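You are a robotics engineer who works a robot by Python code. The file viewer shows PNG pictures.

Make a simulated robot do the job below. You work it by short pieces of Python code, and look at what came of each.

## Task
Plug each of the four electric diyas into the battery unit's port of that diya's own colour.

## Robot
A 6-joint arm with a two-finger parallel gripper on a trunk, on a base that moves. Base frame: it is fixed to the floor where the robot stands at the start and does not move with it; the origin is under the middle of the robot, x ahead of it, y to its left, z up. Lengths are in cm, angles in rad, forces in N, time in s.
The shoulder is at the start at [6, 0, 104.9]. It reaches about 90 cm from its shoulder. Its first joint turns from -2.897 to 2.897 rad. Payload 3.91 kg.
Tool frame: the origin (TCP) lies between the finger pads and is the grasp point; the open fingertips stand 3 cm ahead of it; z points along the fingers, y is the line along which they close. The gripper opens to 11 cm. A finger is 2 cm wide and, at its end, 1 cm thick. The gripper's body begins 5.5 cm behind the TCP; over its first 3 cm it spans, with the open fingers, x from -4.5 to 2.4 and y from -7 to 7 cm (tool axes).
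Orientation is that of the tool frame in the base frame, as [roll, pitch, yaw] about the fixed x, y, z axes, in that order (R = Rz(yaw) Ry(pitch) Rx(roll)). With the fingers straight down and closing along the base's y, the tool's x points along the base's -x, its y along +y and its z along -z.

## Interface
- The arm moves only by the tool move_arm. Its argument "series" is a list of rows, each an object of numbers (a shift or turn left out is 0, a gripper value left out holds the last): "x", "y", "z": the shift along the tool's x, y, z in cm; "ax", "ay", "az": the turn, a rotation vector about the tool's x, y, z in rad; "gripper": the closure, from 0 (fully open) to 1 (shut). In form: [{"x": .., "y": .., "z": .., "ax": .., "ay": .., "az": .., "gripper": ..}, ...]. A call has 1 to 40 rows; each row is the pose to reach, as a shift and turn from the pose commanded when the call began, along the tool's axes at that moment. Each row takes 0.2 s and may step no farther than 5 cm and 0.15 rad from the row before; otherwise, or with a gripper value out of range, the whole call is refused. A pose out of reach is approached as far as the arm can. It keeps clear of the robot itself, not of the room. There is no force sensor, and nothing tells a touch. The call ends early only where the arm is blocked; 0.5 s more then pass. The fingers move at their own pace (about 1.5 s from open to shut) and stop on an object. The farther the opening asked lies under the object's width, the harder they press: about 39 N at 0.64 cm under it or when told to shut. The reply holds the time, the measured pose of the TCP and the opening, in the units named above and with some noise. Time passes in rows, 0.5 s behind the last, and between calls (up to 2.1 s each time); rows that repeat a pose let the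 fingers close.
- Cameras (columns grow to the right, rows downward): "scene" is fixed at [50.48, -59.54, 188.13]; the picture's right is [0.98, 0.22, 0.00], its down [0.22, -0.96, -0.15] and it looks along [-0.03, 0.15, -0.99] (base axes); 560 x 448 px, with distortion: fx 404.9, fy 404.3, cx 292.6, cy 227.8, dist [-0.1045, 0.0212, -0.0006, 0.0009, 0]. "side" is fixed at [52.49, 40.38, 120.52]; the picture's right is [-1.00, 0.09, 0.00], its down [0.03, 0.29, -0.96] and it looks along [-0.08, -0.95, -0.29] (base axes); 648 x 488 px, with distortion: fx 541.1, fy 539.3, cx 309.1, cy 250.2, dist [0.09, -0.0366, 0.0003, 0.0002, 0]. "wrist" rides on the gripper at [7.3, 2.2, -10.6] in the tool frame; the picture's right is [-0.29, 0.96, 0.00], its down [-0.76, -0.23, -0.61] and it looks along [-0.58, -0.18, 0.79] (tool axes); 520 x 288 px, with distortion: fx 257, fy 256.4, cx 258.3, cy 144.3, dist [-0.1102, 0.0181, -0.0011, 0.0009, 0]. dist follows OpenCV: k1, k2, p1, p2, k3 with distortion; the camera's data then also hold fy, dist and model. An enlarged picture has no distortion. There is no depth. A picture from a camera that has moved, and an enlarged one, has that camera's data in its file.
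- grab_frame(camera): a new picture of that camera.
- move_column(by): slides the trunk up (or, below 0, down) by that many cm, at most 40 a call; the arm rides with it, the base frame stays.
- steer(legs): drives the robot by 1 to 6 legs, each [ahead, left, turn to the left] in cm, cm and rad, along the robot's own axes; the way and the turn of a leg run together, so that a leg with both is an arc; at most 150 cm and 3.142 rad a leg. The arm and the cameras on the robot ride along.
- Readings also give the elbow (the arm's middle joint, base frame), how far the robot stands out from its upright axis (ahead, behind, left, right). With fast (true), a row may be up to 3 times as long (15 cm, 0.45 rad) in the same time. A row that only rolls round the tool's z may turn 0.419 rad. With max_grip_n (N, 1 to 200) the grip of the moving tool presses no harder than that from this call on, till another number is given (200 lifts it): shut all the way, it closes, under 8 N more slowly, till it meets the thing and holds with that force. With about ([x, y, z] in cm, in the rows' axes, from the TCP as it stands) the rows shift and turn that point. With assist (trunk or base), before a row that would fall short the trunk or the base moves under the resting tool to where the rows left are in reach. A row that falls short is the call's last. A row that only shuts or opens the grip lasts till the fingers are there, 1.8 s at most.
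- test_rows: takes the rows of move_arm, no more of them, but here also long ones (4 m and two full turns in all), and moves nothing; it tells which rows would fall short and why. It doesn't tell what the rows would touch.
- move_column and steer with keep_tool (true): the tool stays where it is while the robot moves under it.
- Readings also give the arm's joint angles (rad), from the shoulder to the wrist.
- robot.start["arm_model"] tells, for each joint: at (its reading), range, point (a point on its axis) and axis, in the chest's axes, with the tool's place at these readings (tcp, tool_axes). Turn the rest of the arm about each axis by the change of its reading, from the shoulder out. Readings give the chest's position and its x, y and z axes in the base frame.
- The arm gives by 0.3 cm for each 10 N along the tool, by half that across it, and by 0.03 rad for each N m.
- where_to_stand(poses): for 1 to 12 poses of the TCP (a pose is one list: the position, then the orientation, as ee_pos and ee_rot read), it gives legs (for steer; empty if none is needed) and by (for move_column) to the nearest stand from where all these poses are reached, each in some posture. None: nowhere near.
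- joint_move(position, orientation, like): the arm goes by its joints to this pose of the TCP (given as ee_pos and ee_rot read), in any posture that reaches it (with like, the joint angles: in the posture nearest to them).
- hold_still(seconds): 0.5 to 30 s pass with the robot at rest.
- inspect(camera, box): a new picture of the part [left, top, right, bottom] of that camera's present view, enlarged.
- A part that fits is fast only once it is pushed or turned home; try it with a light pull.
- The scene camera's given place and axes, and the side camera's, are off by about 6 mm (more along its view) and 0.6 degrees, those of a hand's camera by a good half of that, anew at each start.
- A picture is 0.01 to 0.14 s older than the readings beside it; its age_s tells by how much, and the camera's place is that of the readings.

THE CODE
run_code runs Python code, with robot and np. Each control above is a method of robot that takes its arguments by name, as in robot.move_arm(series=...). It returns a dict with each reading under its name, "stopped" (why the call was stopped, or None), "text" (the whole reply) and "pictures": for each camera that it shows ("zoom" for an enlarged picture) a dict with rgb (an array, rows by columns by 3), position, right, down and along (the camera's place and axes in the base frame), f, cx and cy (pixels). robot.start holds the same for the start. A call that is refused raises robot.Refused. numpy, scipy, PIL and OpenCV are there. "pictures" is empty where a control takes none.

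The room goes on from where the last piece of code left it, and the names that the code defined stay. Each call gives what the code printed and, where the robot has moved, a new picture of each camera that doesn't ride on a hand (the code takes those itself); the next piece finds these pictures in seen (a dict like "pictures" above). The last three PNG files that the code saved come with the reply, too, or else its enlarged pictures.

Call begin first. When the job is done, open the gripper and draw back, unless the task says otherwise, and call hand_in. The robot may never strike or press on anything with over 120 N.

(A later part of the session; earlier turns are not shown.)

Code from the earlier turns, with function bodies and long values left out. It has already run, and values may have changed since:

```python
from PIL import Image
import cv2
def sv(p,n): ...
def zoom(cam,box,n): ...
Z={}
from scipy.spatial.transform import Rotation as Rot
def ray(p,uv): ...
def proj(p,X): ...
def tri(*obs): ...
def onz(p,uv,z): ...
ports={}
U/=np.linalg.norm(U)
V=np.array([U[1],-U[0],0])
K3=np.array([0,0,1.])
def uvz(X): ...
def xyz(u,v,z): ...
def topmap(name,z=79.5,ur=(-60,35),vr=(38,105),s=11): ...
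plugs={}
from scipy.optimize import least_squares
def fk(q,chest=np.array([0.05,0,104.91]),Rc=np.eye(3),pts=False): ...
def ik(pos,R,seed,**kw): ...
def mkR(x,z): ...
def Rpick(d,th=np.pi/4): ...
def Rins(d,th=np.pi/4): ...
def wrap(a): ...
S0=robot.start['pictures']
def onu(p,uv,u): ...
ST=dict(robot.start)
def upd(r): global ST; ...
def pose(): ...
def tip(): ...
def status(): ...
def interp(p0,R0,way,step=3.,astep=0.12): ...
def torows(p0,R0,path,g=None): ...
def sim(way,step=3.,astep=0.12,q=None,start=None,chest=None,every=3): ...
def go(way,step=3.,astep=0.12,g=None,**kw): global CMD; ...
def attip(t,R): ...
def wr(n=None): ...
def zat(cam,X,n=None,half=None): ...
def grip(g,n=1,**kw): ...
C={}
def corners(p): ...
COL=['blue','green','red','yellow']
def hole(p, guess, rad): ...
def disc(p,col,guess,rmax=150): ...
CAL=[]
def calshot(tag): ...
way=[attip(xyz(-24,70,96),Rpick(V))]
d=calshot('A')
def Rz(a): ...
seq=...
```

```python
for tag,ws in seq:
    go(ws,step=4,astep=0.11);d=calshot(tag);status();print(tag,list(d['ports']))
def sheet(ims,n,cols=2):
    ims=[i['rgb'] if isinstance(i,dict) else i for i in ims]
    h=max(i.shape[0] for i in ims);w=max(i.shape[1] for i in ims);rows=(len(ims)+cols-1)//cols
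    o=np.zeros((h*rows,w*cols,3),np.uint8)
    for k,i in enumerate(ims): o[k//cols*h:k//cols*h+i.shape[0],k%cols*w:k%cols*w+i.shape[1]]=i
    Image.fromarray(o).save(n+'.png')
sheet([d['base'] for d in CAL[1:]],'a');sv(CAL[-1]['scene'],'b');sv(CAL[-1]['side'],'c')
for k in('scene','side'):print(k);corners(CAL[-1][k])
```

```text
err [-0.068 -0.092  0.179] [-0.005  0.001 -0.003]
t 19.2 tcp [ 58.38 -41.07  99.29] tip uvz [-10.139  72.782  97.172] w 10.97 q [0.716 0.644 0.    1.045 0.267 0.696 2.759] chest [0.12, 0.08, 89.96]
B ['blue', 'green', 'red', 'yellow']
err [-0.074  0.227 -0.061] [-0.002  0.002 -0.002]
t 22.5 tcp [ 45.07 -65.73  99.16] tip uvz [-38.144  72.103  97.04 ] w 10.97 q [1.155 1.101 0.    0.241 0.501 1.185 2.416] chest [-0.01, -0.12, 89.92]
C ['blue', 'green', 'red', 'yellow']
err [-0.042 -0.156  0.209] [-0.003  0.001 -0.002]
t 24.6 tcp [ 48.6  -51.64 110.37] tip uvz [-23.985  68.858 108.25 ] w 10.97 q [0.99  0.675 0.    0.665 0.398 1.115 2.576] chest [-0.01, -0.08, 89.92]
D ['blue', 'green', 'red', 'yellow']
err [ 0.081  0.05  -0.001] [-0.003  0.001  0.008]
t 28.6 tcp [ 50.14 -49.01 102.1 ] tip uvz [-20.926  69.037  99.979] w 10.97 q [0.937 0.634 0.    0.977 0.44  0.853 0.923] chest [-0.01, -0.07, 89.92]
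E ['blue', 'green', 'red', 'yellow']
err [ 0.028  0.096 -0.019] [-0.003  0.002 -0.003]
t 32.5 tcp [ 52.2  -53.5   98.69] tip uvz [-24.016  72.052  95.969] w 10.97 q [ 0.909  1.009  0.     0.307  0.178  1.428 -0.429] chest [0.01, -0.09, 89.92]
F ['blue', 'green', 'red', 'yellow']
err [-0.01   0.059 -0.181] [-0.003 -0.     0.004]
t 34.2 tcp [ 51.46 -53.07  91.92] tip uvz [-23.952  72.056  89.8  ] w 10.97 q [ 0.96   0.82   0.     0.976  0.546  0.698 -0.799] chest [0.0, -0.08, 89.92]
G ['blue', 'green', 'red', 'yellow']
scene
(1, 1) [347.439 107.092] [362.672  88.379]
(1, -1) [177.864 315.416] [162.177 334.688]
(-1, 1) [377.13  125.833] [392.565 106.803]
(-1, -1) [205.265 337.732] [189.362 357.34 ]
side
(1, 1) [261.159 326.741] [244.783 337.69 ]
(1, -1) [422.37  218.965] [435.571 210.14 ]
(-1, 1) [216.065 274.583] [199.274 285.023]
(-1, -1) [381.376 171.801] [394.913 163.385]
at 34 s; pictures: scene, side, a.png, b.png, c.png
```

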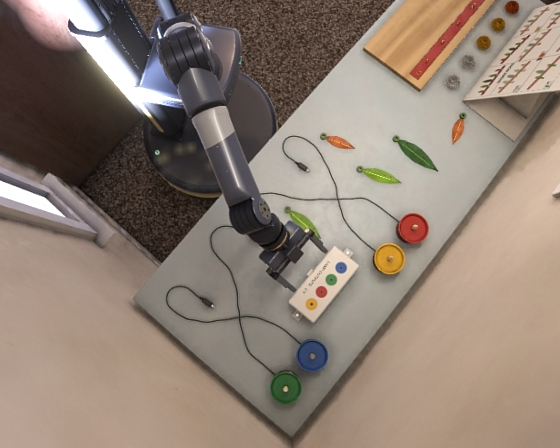

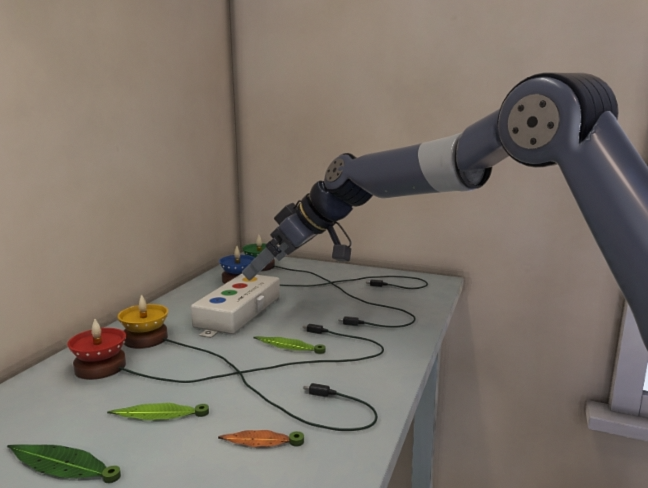

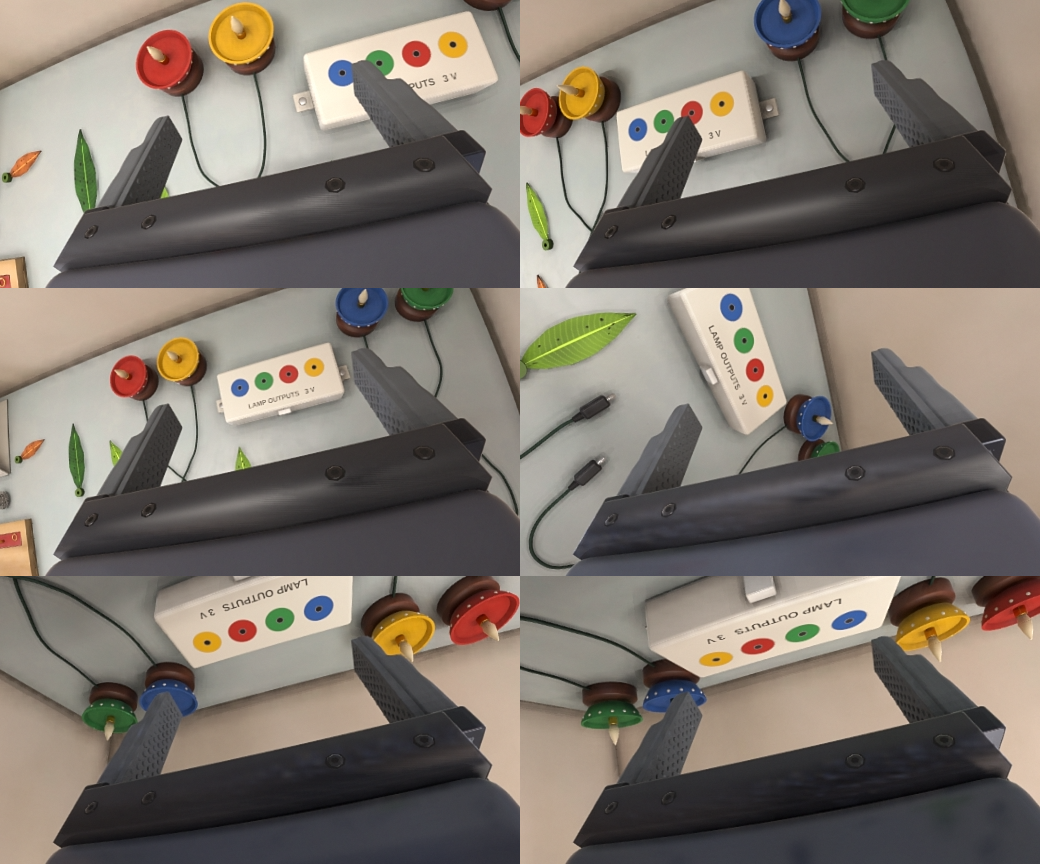

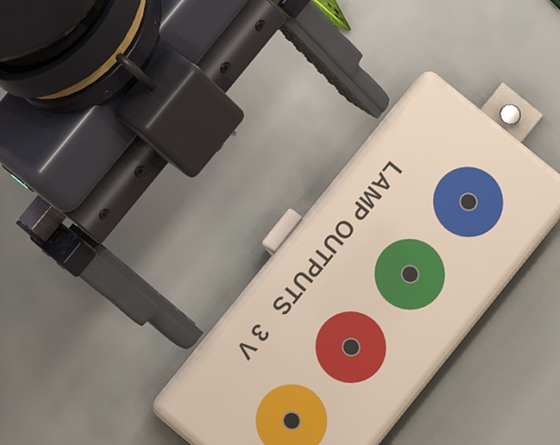

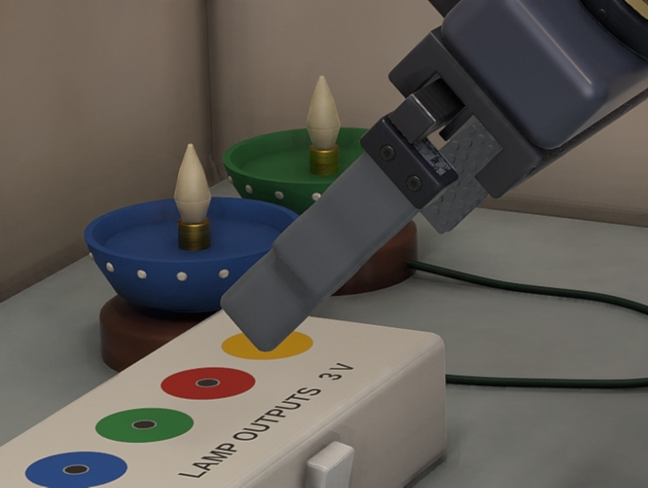

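```python
def portc(p,col,guess,dbg=None):
    hsv=cv2.cvtColor(cv2.GaussianBlur(p['rgb'],(3,3),0),cv2.COLOR_RGB2HSV).astype(int);H,S,Vv=hsv[...,0],hsv[...,1],hsv[...,2]
    m={'blue':(H>95)&(H<130)&(S>70),'green':(H>45)&(H<90)&(S>70),'red':((H<8)|(H>170))&(S>110),'yellow':(H>12)&(H<32)&(S>130)}[col]&(Vv>70)
    cs,hi=cv2.findContours(m.astype(np.uint8),cv2.RETR_CCOMP,cv2.CHAIN_APPROX_NONE)
    best=None
    for c,h in zip(cs,hi[0] if hi is not None else []):
        if h[3]<0 or len(c)<20: continue
        ra=cv2.contourArea(c)/cv2.contourArea(cs[h[3]])
        if not .04<ra<.16: continue
        e=cv2.fitEllipse(c);dd=np.linalg.norm(np.array(e[0])-guess)
        if best is None or dd<best[0]: best=(dd,e,cv2.fitEllipse(cs[h[3]]))
    if best is None or best[0]>90: return None
    return np.array(best[1][0]),best[1],best[2]
OBS=[];tiles=[]
for d in CAL:
    for c,p in d['ports'].items():
        g=proj(p,ports[c])[0];r=portc(p,c,g)
        if r is None: print(d['tag'],c,None);continue
        print(d['tag'],c,r[0],r[0]-g,np.array(r[2][0])-r[0],np.array(r[1][1]))
        OBS.append(('wrist',d['tag'],c,p,r[0]))
for cam,p in (('scene',Z['s3']),('side',Z['d1']),('scene',CAL[-1]['scene'])):
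    for c in COL:
        g=proj(p,ports[c])[0];r=portc(p,c,g)
        if r is not None: print(cam,c,r[0],r[0]-g,r[1][1]);OBS.append((cam,'',c,p,r[0]))
```

```text
A blue [257.237 119.93 ] [ -7.415 -27.771] [1.484 0.875] [37.623 41.429]
A green [257.721 115.37 ] [ -4.442 -30.512] [1.511 0.977] [39.094 42.439]
A red [255.605 113.876] [ -1.506 -33.949] [1.416 0.949] [39.441 42.522]
A yellow [255.172 113.47 ] [  0.924 -35.248] [1.051 1.112] [38.942 42.863]
B blue [261.196 109.989] [  8.711 -38.242] [-6.098  1.678] [40.467 44.154]
B green [264.787 107.707] [ 13.592 -40.31 ] [ 13.481 -10.399] [40.44  44.778]
B red [269.049 106.786] [ 17.491 -42.721] [1.232 1.002] [38.858 44.401]
B yellow [266.034 107.567] [ 20.849 -42.811] [0.699 1.083] [36.913 43.782]
C blue [254.267 126.127] [-17.61  -19.849] [1.347 0.768] [29.378 34.69 ]
C green [252.539 123.164] [-16.513 -23.011] [ 0.245 -0.001] [32.102 36.89 ]
C red [251.279 119.986] [-15.198 -27.163] [ 5.437 -6.676] [34.004 38.348]
C yellow [250.24 116.24] [-13.377 -29.985] [0.955 0.881] [36.099 39.666]
D blue [254.015 124.193] [ -9.178 -23.054] [0.873 0.474] [27.595 29.786]
D green [251.999 119.043] [ -7.905 -24.983] [0.911 0.575] [29.092 30.647]
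D red [249.214 120.823] [ -6.743 -27.166] [0.898 0.607] [28.898 30.551]
D yellow [249.27  118.744] [ -6.174 -28.582] [0.515 0.69 ] [29.569 31.041]
E blue [290.676 121.23 ] [ 28.262 -10.523] [-2.508 -0.952] [32.493 42.805]
E green [294.119 140.147] [29.552 -8.684] [-2.308 -0.687] [31.946 40.375]
E red [292.909 138.966] [29.065 -7.069] [-2.075 -0.541] [28.374 36.36 ]
E yellow [291.4   137.937] [28.211 -6.092] [-1.89  -0.608] [25.504 34.079]
F blue [257.563 168.215] [ 3.221 19.251] [-0.07  -4.259] [33.898 46.597]
F green [262.648 169.424] [ 2.903 21.656] [-0.658 -4.136] [35.924 44.795]
F red [265.098 170.638] [ 2.902 23.24 ] [-1.169 -3.743] [34.588 42.697]
F yellow [266.493 171.658] [ 3.195 23.509] [-1.131 -3.505] [31.54  41.857]
G blue [264.684 184.584] [ 9.522 33.469] [ 0.724 -4.595] [24.129 55.847]
G green [271.481 184.323] [12.609 35.191] [-0.362 -4.282] [25.379 53.604]
G red [279.369 184.302] [16.641 35.268] [-1.471 -3.689] [23.835 51.084]
G yellow [284.328 183.283] [19.366 33.89 ] [-1.997 -3.273] [21.716 49.708]
scene blue [333.302 138.502] [4.286 0.734] (16.850831985473633, 17.144084930419922)
scene green [284.496 198.795] [4.241 0.66 ] (17.0747013092041, 17.563207626342773)
scene red [235.229 259.675] [4.65  0.658] (16.547548294067383, 17.024415969848633)
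scene yellow [185.47  321.218] [4.741 0.355] (16.674776077270508, 16.841842651367188)
side blue [206.812 241.092] [ 7.184 -0.09 ] (10.328375816345215, 28.10993194580078)
side green [275.239 196.139] [ 7.752 -0.618] (10.149554252624512, 26.842864990234375)
side red [338.845 154.283] [ 7.35  -0.558] (8.727468490600586, 25.487802505493164)
side yellow [398.155 115.172] [ 7.421 -0.247] (7.938445568084717, 24.63849639892578)
scene blue [467.967 201.287] [4.848 0.689] (19.643245697021484, 20.36867904663086)
scene green [409.478 273.718] [4.753 0.827] (20.22810935974121, 20.722185134887695)
scene red [350.624 346.654] [5.39  0.853] (19.774816513061523, 20.070072174072266)
scene yellow [291.092 420.149] [5.556 0.285] (19.752582550048828, 20.044248580932617)
at 34 s; pictures: none, as the robot has not moved
```

```python
FT=[('wrist',C['w0'],(1,1,0),(347,71)),('wrist',C['w0'],(1,-1,0),(160,125)),
('scene',C['sc0'],(1,1,0),(264,262)),('scene',C['sc0'],(1,-1,0),(326,190)),
('scene',CAL[0]['scene'],(1,1,0),(201,344)),('scene',CAL[0]['scene'],(1,-1,0),(387,119)),
('scene',CAL[-1]['scene'],(-1,1,0),(378,120)),('scene',CAL[-1]['scene'],(-1,-1,0),(203,335)),
('side',C['sd0'],(1,-1,1),(301,247)),('side',C['sd0'],(-1,-1,1),(348,300)),
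('side',CAL[0]['side'],(1,-1,1),(213,291)),('side',CAL[0]['side'],(-1,-1,1),(262,346)),
('side',CAL[-1]['side'],(-1,1,1),(218,300)),('side',CAL[-1]['side'],(1,1,1),(266,354))]
def corr(p,x):
    Rm=np.stack([p['right'],p['down'],p['along']],1).astype(float)
    uu,_,vv=np.linalg.svd(Rm);Rm=uu@vv
    R2=Rm@Rot.from_rotvec(x[3:6]).as_matrix();q=dict(p)
    q['position']=np.array(p['position'])+Rm@x[:3];q['right'],q['down'],q['along']=R2.T;return q
tags=[d['tag'] for d in CAL]
pl_obs={'yellow':[(('scene',Z['s5'],(274,324)),('side',Z['d3'],(109,169))),(('scene',Z['s5'],(181,262)),('side',Z['d3'],(307,199)))],
'red':[(('scene',Z['s4'],(408,214)),('side',Z['d2'],(75,372))),(('scene',Z['s4'],(318,138)),('side',Z['d2'],(227,396)))],
'green':[(('scene',Z['s4'],(229,236)),('side',Z['d2'],(289,330))),(('scene',Z['s4'],(129,172)),('side',Z['d2'],(444,346)))],
'blue':[(('scene',Z['s2'],(157,166)),('side',Z['d2'],(455,104))),(('scene',Z['s2'],(70,108)),('side',Z['d2'],(586,115)))]}
def unpack(x):
    return dict(wrist=x[0:6],scene=x[6:12],side=x[12:18]),{c:x[18+3*i:21+3*i] for i,c in enumerate(COL)},x[30:34],{t:x[34+6*i:40+6*i] for i,t in enumerate(tags)},x[76:].reshape(4,2,3)
def res(x,verb=False):
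    cc,P,fp,nz,PL=unpack(x);r=[]
    for cam,tag,c,p,px in OBS:
        e=proj(corr(p,cc[cam]+(nz[tag] if tag else 0)),P[c])[0]-px;r+=list(e/(2.5 if cam=='wrist' else .7))
        if verb:print(cam,tag,c,e)
    for cam,p,(sx,sy,o),px in FT:
        Pp,R=p['pose'];X=Pp+R@np.array([sx*fp[0],sy*(p['w']/2+(fp[3] if o else fp[1])),fp[2]])
        e=proj(corr(p,cc[cam]),X)[0]-px;r+=list(e/(4 if cam=='wrist' else 2))
        if verb:print('ft',cam,e)
    for i,c in enumerate(COL):
        for j in (0,1):
            for cam,p,px in pl_obs[c][j]: r+=list((proj(corr(p,cc[cam]),PL[i,j])[0]-px)/1.5)
            r.append((PL[i,j,2]-PL[:,:,2].mean())/.03)
    r+=[(P[c][2]-np.mean([P[k][2] for k in COL]))/.01 for c in COL]
    r+=list(cc['wrist']/np.r_[[.3]*3,[.006]*3])+list(cc['scene']/np.r_[.5,.5,.8,[.01]*3])+list(cc['side']/np.r_[.5,.5,.8,[.01]*3])
    r+=list((fp-[1,.1,3,.85])/[.05,.05,.05,.1])
    for t in tags:r+=list(nz[t]/np.r_[[.03]*3,[.001]*3])
    return np.array(r)
x0=np.r_[np.zeros(18),np.concatenate([ports[c] for c in COL]),1,.1,3,.85,np.zeros(42),np.array([plugs[c] for c in COL]).ravel()]
sol=least_squares(res,x0,x_scale='jac');res(sol.x,True)
CC,PORT,fp,nz,PL=unpack(sol.x);print(CC,fp,np.sqrt(np.mean(sol.fun**2)))
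sd=np.sqrt(np.diag(np.linalg.inv(sol.jac.T@sol.jac)))
for i,c in enumerate(COL):print(c,PORT[c],uvz(PORT[c]),sd[18+3*i:21+3*i],'plug',uvz(PL[i,0]),uvz(PL[i,1]))
```

```text
wrist A blue [-0.57  -1.228]
wrist A green [-0.152 -1.046]
wrist A red [-0.233 -0.885]
wrist A yellow [ 0.217 -0.896]
wrist B blue [0.663 0.018]
wrist B green [0.148 0.236]
wrist B red [-0.674  0.637]
wrist B yellow [-1.476  0.873]
wrist C blue [-0.297 -0.118]
wrist C green [-0.057  0.269]
wrist C red [0.083 0.785]
wrist C yellow [0.006 1.054]
wrist D blue [ 0.995 -0.312]
wrist D green [ 1.26  -0.098]
wrist D red [1.182 0.232]
wrist D yellow [1.525 0.242]
wrist E blue [-1.189  0.288]
wrist E green [-0.887  0.156]
wrist E red [-0.366 -0.903]
wrist E yellow [-0.218 -1.541]
wrist F blue [0.717 1.054]
wrist F green [0.795 0.739]
wrist F red [1.18  0.777]
wrist F yellow [0.994 0.39 ]
wrist G blue [ 0.503 -0.49 ]
wrist G green [0.138 0.215]
wrist G red [-0.931  0.697]
wrist G yellow [-1.427  0.943]
scene  blue [-0.144 -0.091]
scene  green [-0.174 -0.011]
scene  red [-0.145  0.047]
scene  yellow [-0.046 -0.02 ]
side  blue [0.112 0.06 ]
side  green [0.033 0.062]
side  red [0.026 0.038]
side  yellow [0.069 0.037]
scene  blue [0.113 0.081]
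scene  green [ 0.117 -0.05 ]
scene  red [ 0.005 -0.008]
scene  yellow [0.067 0.117]
ft wrist [-1.298 -2.99 ]
ft wrist [-1.09  -3.408]
ft scene [-0.286  0.813]
ft scene [ 0.361 -0.108]
ft scene [ 0.356 -0.779]
ft scene [-0.053 -0.464]
ft scene [-0.032 -0.096]
ft scene [0.471 0.027]
ft side [0.121 1.239]
ft side [-0.804  0.326]
ft side [ 0.232 -2.583]
ft side [-1.01  -2.416]
ft side [0.499 1.204]
ft side [-1.05   0.849]
{'wrist': array([-0.189,  0.   ,  0.069, -0.005,  0.004,  0.006]), 'scene': array([ 0.137, -0.062, -0.227, -0.002, -0.001,  0.   ]), 'side': array([-0.214, -0.091,  0.728,  0.004, -0.003,  0.002])} [1.014 0.096 2.965 0.813] 0.4005001098849857
blue [ 61.33  -51.3    84.527] [-17.902  77.927  84.527] [0.046 0.031 0.055] plug [-46.886  59.03   80.673] [-47.462  54.418  80.674]
green [ 59.521 -54.856  84.527] [-21.892  77.927  84.527] [0.045 0.032 0.055] plug [-25.945  58.02   80.672] [-26.531  53.393  80.673]
red [ 57.714 -58.414  84.527] [-25.882  77.93   84.527] [0.044 0.033 0.055] plug [-20.85   62.814  80.666] [-20.85   58.154  80.679]
yellow [ 55.908 -61.97   84.528] [-29.871  77.934  84.528] [0.045 0.037 0.055] plug [-2.354 54.935 80.678] [-2.806 50.3   80.681]
at 34 s; pictures: none, as the robot has not moved
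```

```python
def cz(p,cam): return corr(p,CC[cam])
PLUG={c:(PL[i,0],PL[i,1]) for i,c in enumerate(COL)}
def graspose(c,s0=2.1,h=0.2):
    a,b=PLUG[c];d=a-b;d[2]=0;d/=np.linalg.norm(d)
    return a-d*s0+K3*h,Rpick(d)
t,Rg=graspose('green')
way=[attip(xyz(-24,68,100),Rins(V)),attip(xyz(-25,62,100),Rins(V)@Rz(np.pi/2)),attip(t+K3*18,Rg),attip(t+K3*4,Rg)]
sim(way,every=5)
go(way,step=4,astep=0.12,g=0.7);status()
p=zat('wrist',tip(),'a',half=130);print(proj(cz(p,'wrist'),np.array(PLUG['green'])))
p2=zat('side',t+2*K3,'b');p3=zat('scene',t,'c')
```

```text
0 [ 0.969  0.774  0.     0.979  0.529  0.739 -0.779] wrist [-23.993  54.415 108.958] 
5 [ 1.008  0.631  0.     0.983  0.49   0.879 -0.501] wrist [-24.147  50.523 116.614] 
10 [1.035 0.583 0.    1.057 0.519 0.869 0.012] wrist [-24.504  48.378 116.612] 
15 [1.065 0.538 0.    1.125 0.548 0.864 0.524] wrist [-24.86   46.232 116.609] 
20 [1.103 0.505 0.    1.176 0.582 0.892 1.034] wrist [-25.715  44.169 116.531] 
25 [1.154 0.481 0.    1.222 0.639 0.936 1.522] wrist [-27.028  41.949 116.162] 
30 [1.209 0.457 0.    1.277 0.713 0.967 1.993] wrist [-28.286  39.443 115.482] 
35 [1.209 0.62  0.    1.489 0.967 0.713 1.619] wrist [-28.284  39.444 101.483] 
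max joint step 0.1026575873023573
err [-0.033  0.041 -0.033] [-0.002  0.001  0.   ]
t 42.0 tcp [ 35.99 -48.06  86.96] tip uvz [-26.246  55.978  84.838] w 3.32 q [1.208 0.62  0.    1.487 0.963 0.71  1.62 ] chest [-0.04, -0.07, 89.92]
[[272.462 124.376]
 [298.325 237.096]]
at 42 s; pictures: scene, side, a.png, b.png, c.png
```

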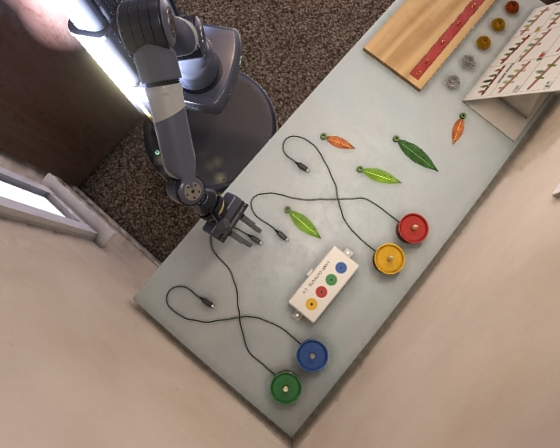

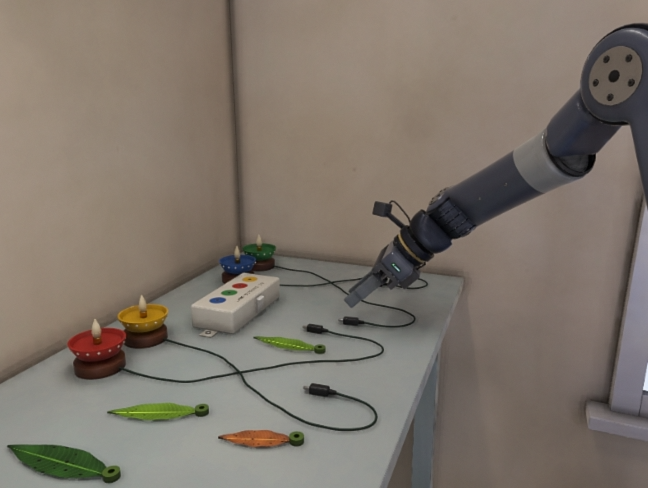

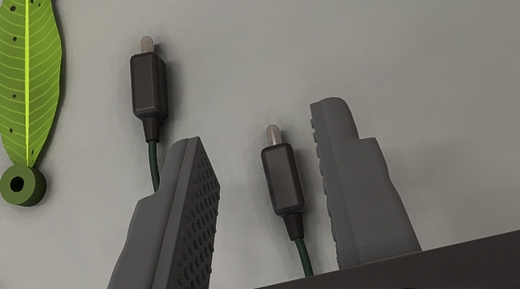

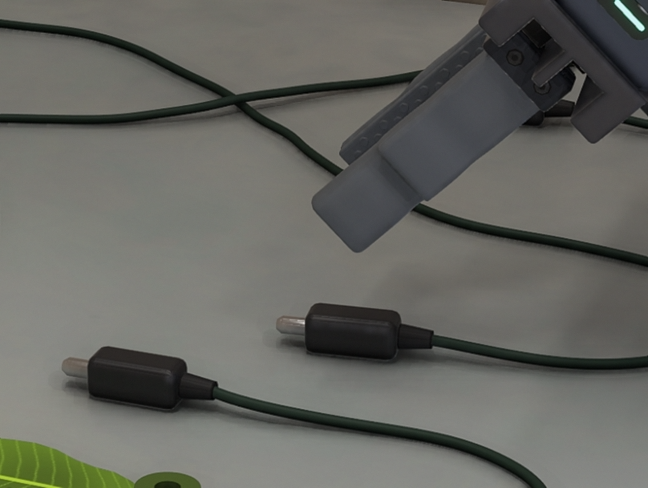

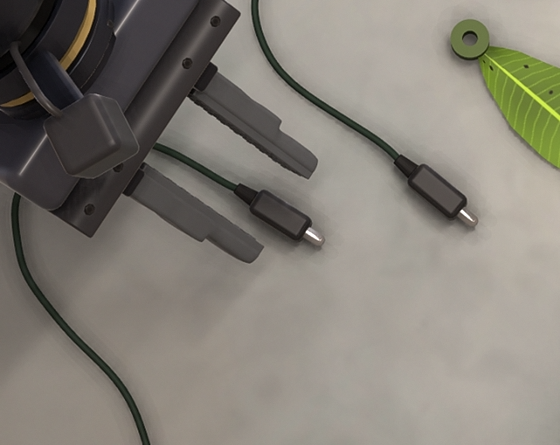

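```python
grip(0.76)
go([attip(t+K3*1,Rg)],step=1.5);go([attip(t,Rg)],step=.5);status();print(uvz(t))
p=zat('wrist',tip(),'a',half=90);p2=zat('side',t,'b')
```

```text
err [-0.134  0.217  0.067] [-0.002  0.001  0.   ]
err [-0.091  0.037  0.007] [-0.002  0.001 -0.001]
t 45.3 tcp [ 35.96 -48.11  83.  ] tip uvz [-26.306  55.974  80.878] w 2.66 q [1.208 0.689 0.    1.515 1.063 0.66  1.492] chest [-0.03, -0.08, 89.92]
[-26.209  55.937  80.872]
at 45 s; pictures: scene, side, a.png, b.png
```

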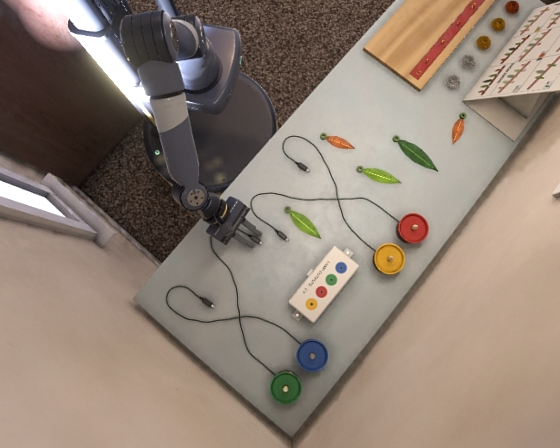

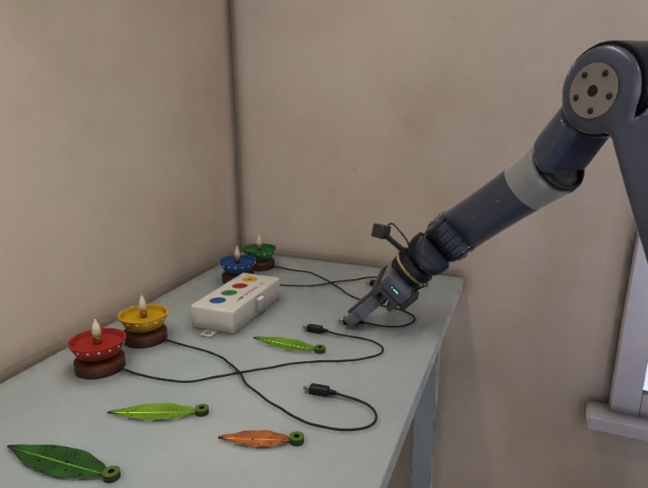

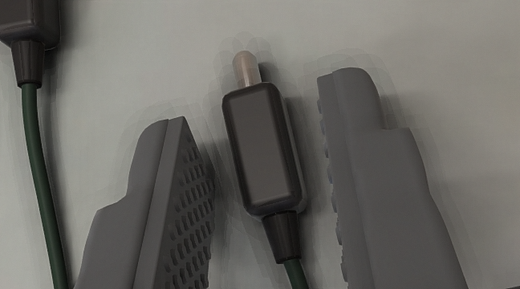

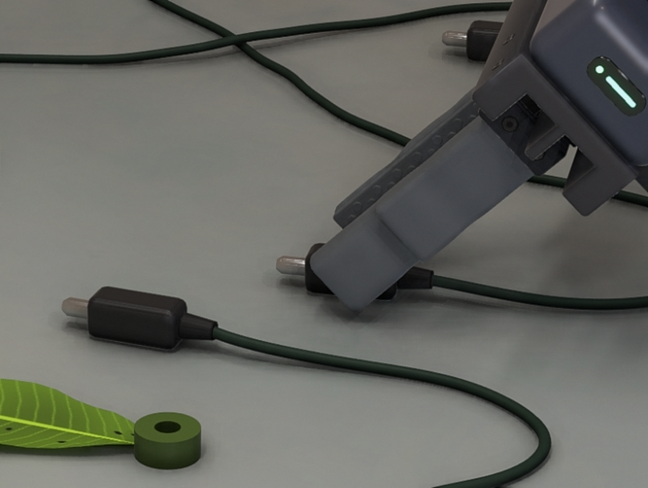

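```python
grip(1.0);grip(1.0,2);status()
pa=zat('wrist',tip(),half=90)
go([attip(t+K3*2,Rg)],step=.7);go([attip(xyz(-28,55,92),Rg)],step=1.5);status()
pb=zat('wrist',tip(),half=90);sheet([pa,pb],'a');p2=zat('side',tip(),'b')
def look(n1='b',n2='c'):
    a=robot.inspect(camera='scene',box=[150,130,440,410])['pictures']['zoom'];b=robot.inspect(camera='side',box=[120,160,460,440])['pictures']['zoom']
    sheet([a,b],n1)
look('c')
```

```text
t 46.5 tcp [ 36.   -48.16  83.07] tip uvz [-26.329  56.032  80.948] w 1.16 q [1.208 0.689 0.    1.517 1.065 0.658 1.492] chest [-0.03, -0.08, 89.92]
err [-0.104  0.055  0.067] [-0.002  0.001  0.   ]
err [0.115 0.019 0.119] [-0.001  0.001 -0.   ]
t 49.3 tcp [ 34.39 -49.09  94.24] tip uvz [-27.888  55.019  92.118] w 1.16 q [1.248 0.534 0.    1.377 0.815 0.864 1.806] chest [-0.04, -0.07, 89.92]
at 49 s; pictures: scene, side, a.png, b.png, c.png
```

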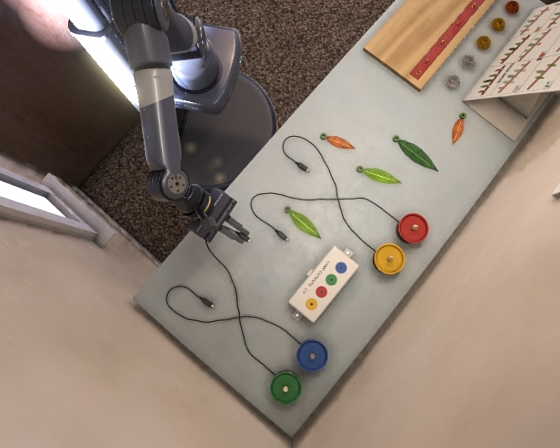

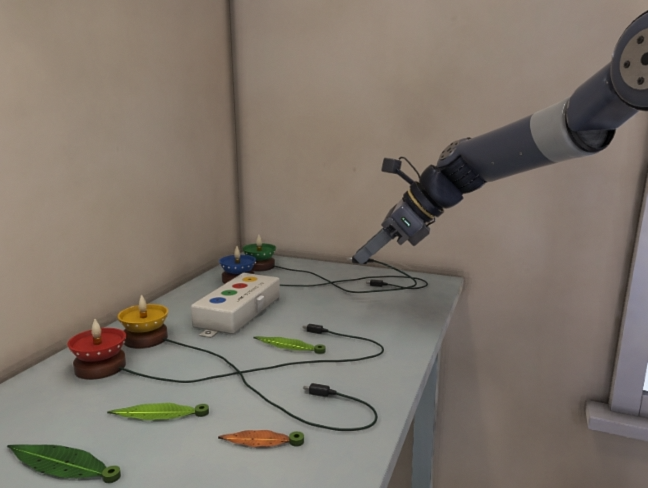

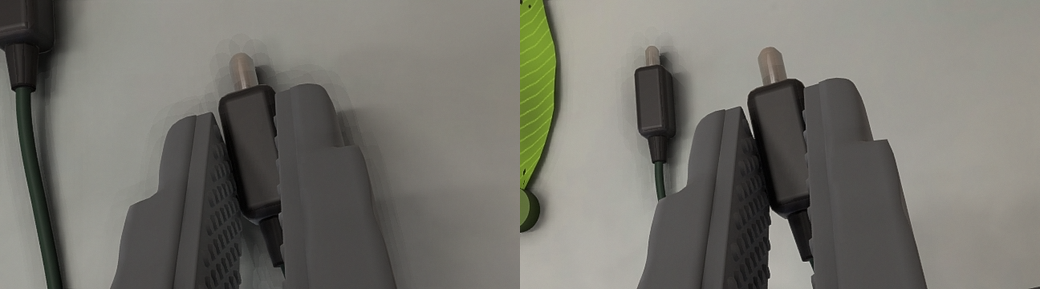

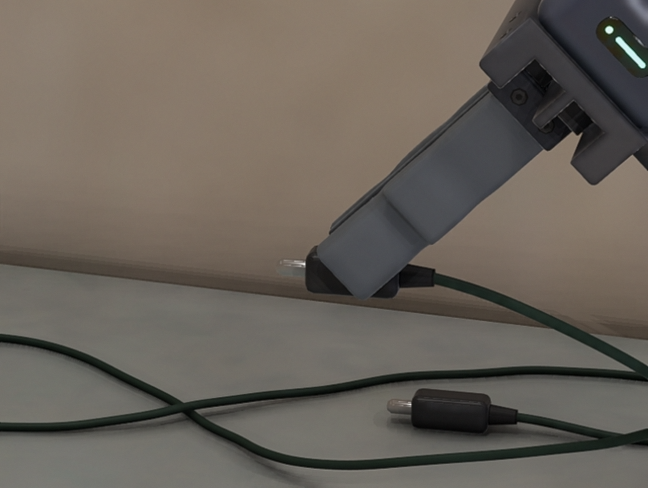

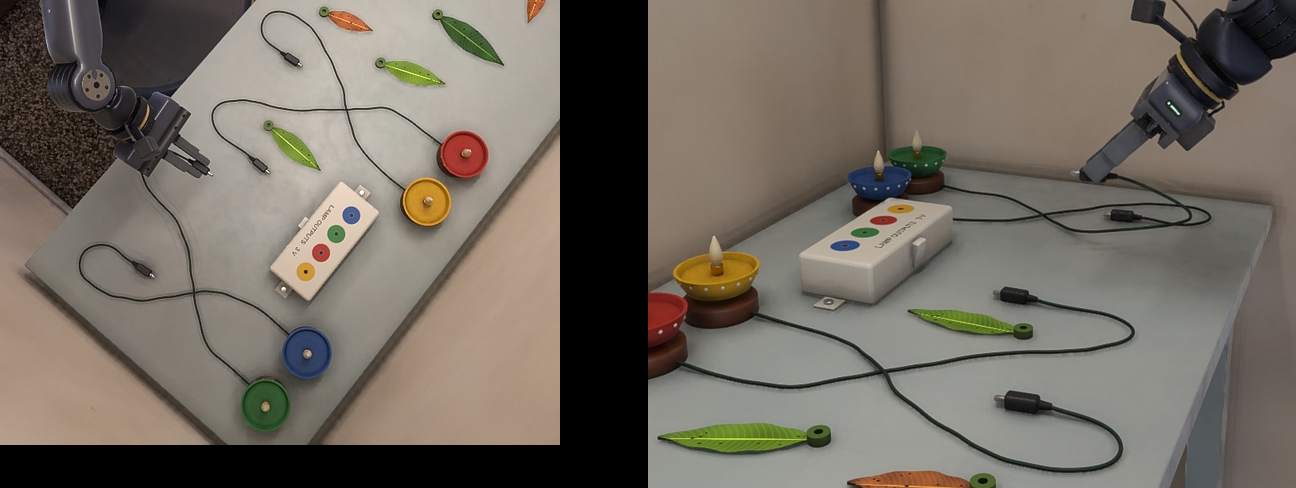

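```python
way=[attip(xyz(-28,58,97),Rg@Rz(-np.pi/2))]
sim(way+[attip(xyz(-25,64,97),Rins(V))],every=6)
go(way,step=1.5,astep=0.1);status();look('a')
```

```text
0 [1.245 0.532 0.    1.369 0.811 0.869 1.705] wrist [-29.95   38.741 109.082] 
6 [1.227 0.535 0.    1.298 0.767 0.905 1.109] wrist [-30.013  40.013 111.168] 
12 [1.21  0.543 0.    1.221 0.727 0.945 0.51 ] wrist [-30.077  41.293 113.26 ] 
18 [ 1.144  0.56   0.     1.177  0.65   0.903 -0.064] wrist [-28.138  43.992 113.859] 
24 [ 1.074  0.578  0.     1.152  0.586  0.828 -0.654] wrist [-25.746  46.597 113.748] 
26 [ 1.053  0.586  0.     1.144  0.572  0.802 -0.857] wrist [-25.002  47.381 113.615] 
max joint step 0.10231357741206049
err [ 0.09  -0.118  0.149] [-0.004  0.003  0.006]
t 52.9 tcp [ 36.93 -50.41  99.27] tip uvz [-27.908  57.878  97.145] w 1.16 q [1.208 0.543 0.    1.204 0.714 0.958 0.412] chest [-0.04, -0.07, 89.92]
at 53 s; pictures: scene, side, a.png
```

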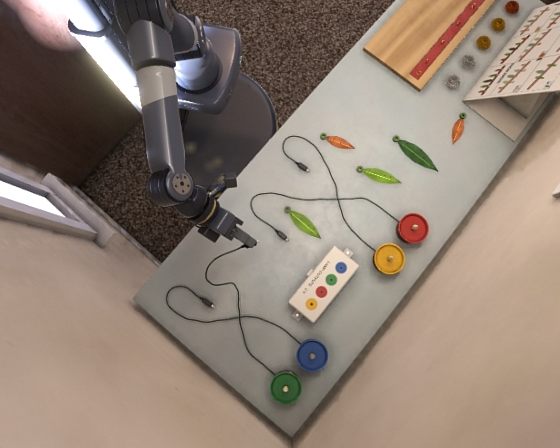

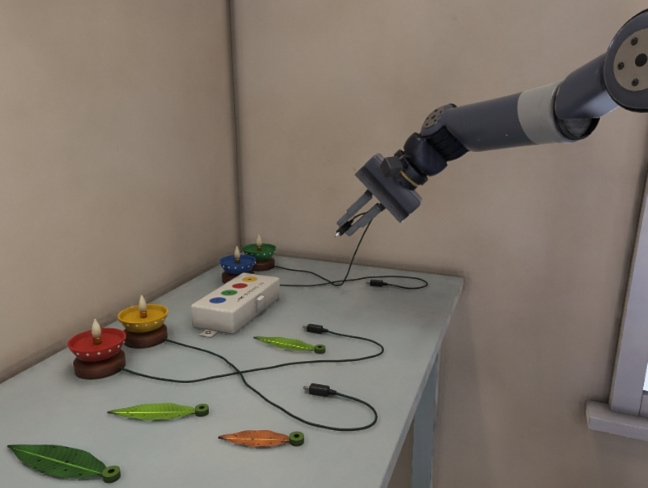

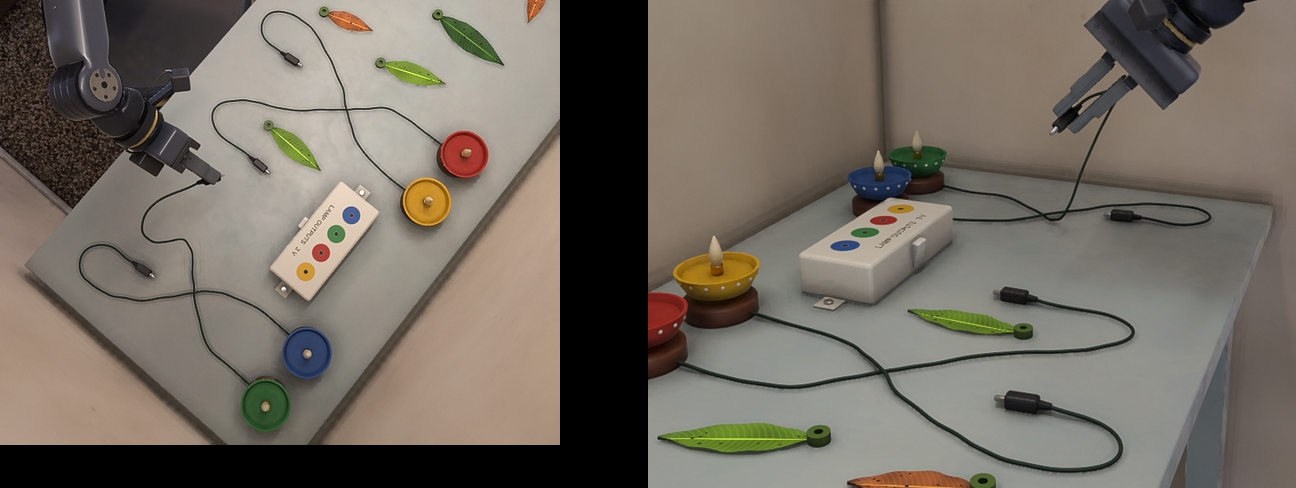

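```python
def hd(deg): a=np.radians(deg);return V*np.cos(a)+U*np.sin(a)
Ri=Rins(hd(-15))
go([attip(xyz(-25,63,94),Ri)],step=1.5,astep=0.1);status();look('a')
pw=zat('wrist',tip(),'b',half=60);ps=zat('side',tip(),'c')
```

```text
err [0.078 0.05  0.029] [-0.001  0.006  0.   ]
t 56.2 tcp [ 43.31 -49.39  96.15] tip uvz [-24.929  63.04   94.022] w 1.16 q [ 0.981  0.539  0.     1.306  0.328  0.552 -0.463] chest [0.02, 0.02, 89.86]
at 56 s; pictures: scene, side, a.png, b.png, c.png
```

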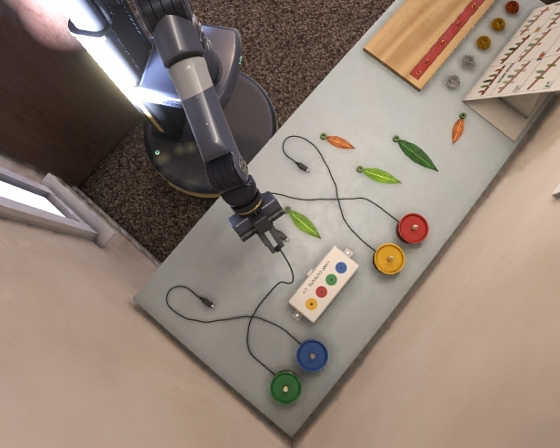

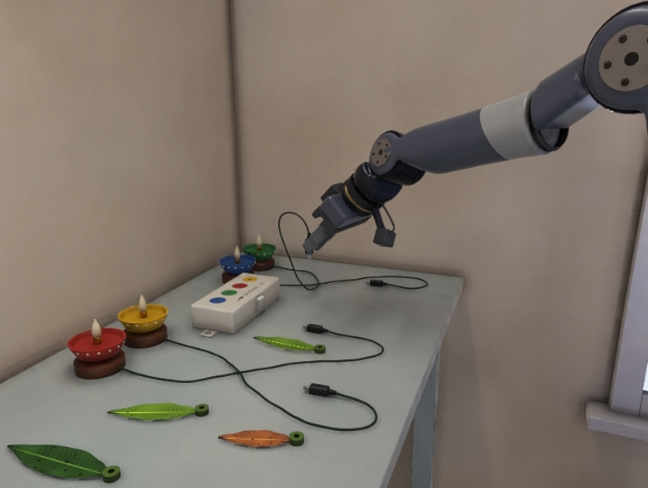

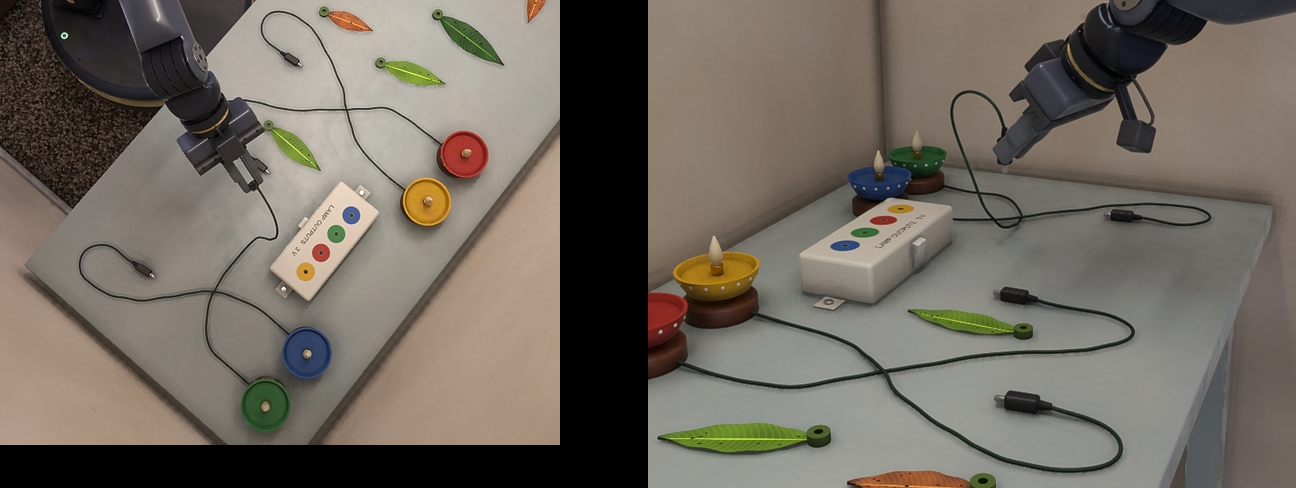

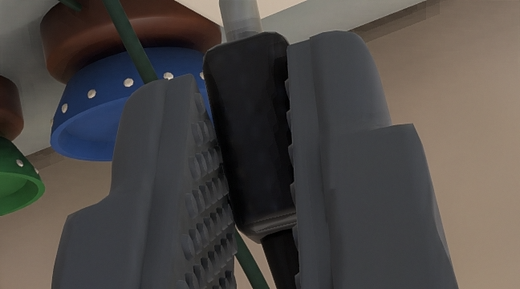

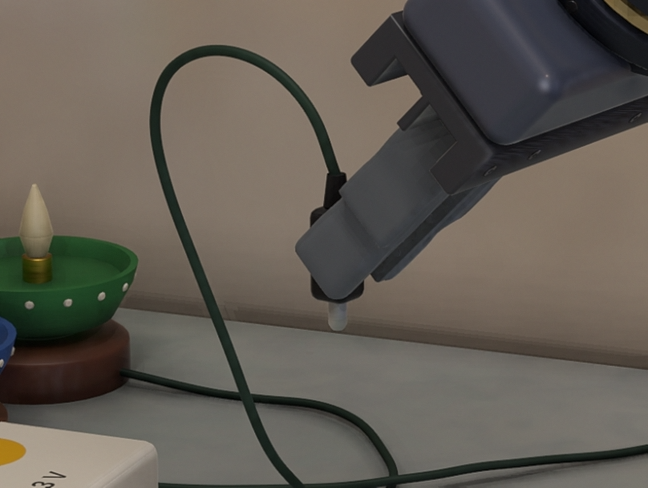

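```python
def show(p,pts,n=None,cam=None,col=(0,255,255)):
    im=p['rgb'].copy();q=cz(p,cam) if cam else p
    for x in proj(q,np.array(pts)): cv2.drawMarker(im,(int(round(x[0])),int(round(x[1]))),col,0,9,1)
    if n: Image.fromarray(im).save(n+'.png')
    return im
def bright(im,g=0.6): return (255*(im/255.)**g).astype(np.uint8)
P,R=pose()
ax_t=np.array([1,0,1])/np.sqrt(2);up_t=np.array([1,0,-1])/np.sqrt(2)
pin_t=np.array([0,0,3])+2.1*ax_t-0.2*up_t
X=P+R@pin_t
pw=zat('wrist',X-R@ax_t*1,half=60);ps=zat('side',X-R@ax_t*2)
pts=[X,X-R@ax_t*.9,X-R@ax_t*4.65]
print(proj(cz(pw,'wrist'),np.array(pts)),proj(cz(ps,'side'),np.array(pts)))
Image.fromarray(bright(show(pw,pts,cam='wrist'))).resize((1040,578),Image.BICUBIC).save('a.png');show(ps,pts,'b','side')
```

```text
[[255.132  75.742]
 [267.981 133.183]
 [323.849 382.943]] [[342.91  327.855]
 [342.663 298.491]
 [341.619 174.41 ]]
at 56 s; pictures: a.png, b.png
```

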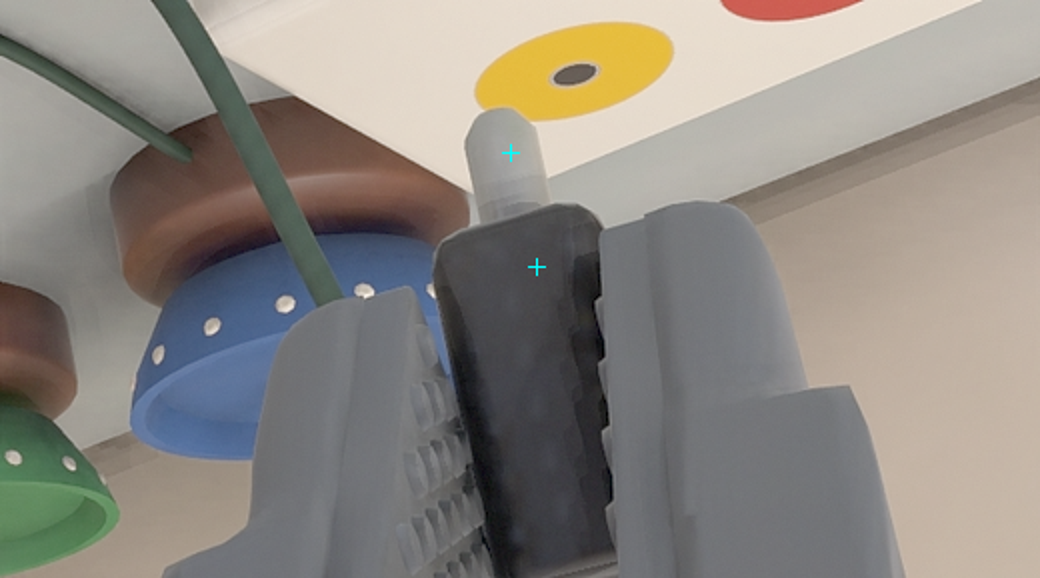

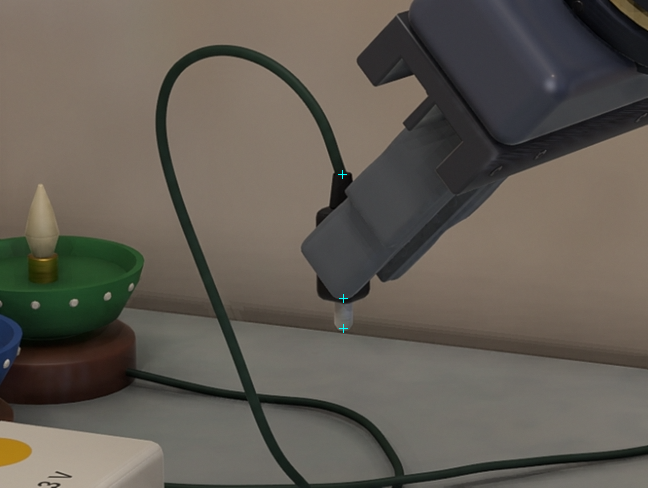

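```python
pin_t=np.array([0,0,3])+2.25*ax_t-0.2*up_t
def atpin(X,R): return (np.array(X)-R@pin_t,R)
def pin(): P,R=pose();return P+R@pin_t
def avgpose(n=3):
    ps=[];rs=[]
    for i in range(n):
        upd(robot.hold_still(seconds=0.5));ps.append(np.array(ST['ee_pos']));rs.append(ST['ee_rot'])
    ST['ee_pos']=np.mean(ps,0);ST['ee_rot']=Rot.from_euler('xyz',rs).mean().as_euler('xyz')
way=[atpin(PORT['green']+K3*4-V*4,Ri),atpin(PORT['green']+K3*2,Ri)]
sim(way);go(way,step=1.2);avgpose();status();print('pin-port',uvz(pin()-PORT['green']));look('a')
def chk(c,n1='b',n2='c'):
    X=pin();P,R=pose()
    pw=zat('wrist',(X+PORT[c])/2,half=60);ps=zat('side',X)
    pts=[X,PORT[c],[X[0],X[1],PORT[c][2]]]
    Image.fromarray(bright(show(pw,pts,cam='wrist'),.75)).resize((1040,578),Image.BICUBIC).save(n1+'.png')
    im=show(ps,pts,cam='side');h,w=im.shape[:2]
    Image.fromarray(bright(im[h//4:3*h//4,w//4:3*w//4],.75)).resize((972,732),Image.BICUBIC).save(n2+'.png')
    return pw,ps
pw,ps=chk('green')
```

```text
0 [ 0.943  0.602  0.     1.234  0.281  0.551 -0.393] wrist [-19.819  49.714 109.867] 
3 [ 0.842  0.796  0.     0.988  0.142  0.579 -0.196] wrist [-17.546  57.68  107.392] 
5 [ 0.817  0.926  0.     0.818  0.105  0.616 -0.145] wrist [-17.546  61.68  105.392] 
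max joint step 0.09117774223650688
err [-0.138 -0.014 -0.068] [-0.005 -0.002 -0.001]
t 61.7 tcp [ 57.727 -53.4    90.85 ] tip uvz [-21.966  77.725  88.738] w 1.16 q [ 0.817  0.922  0.     0.827  0.101  0.604 -0.143] chest [0.06, -0.0, 89.86]
pin-port [-0.134 -0.001  1.962]
at 62 s; pictures: scene, side, a.png, b.png, c.png
```

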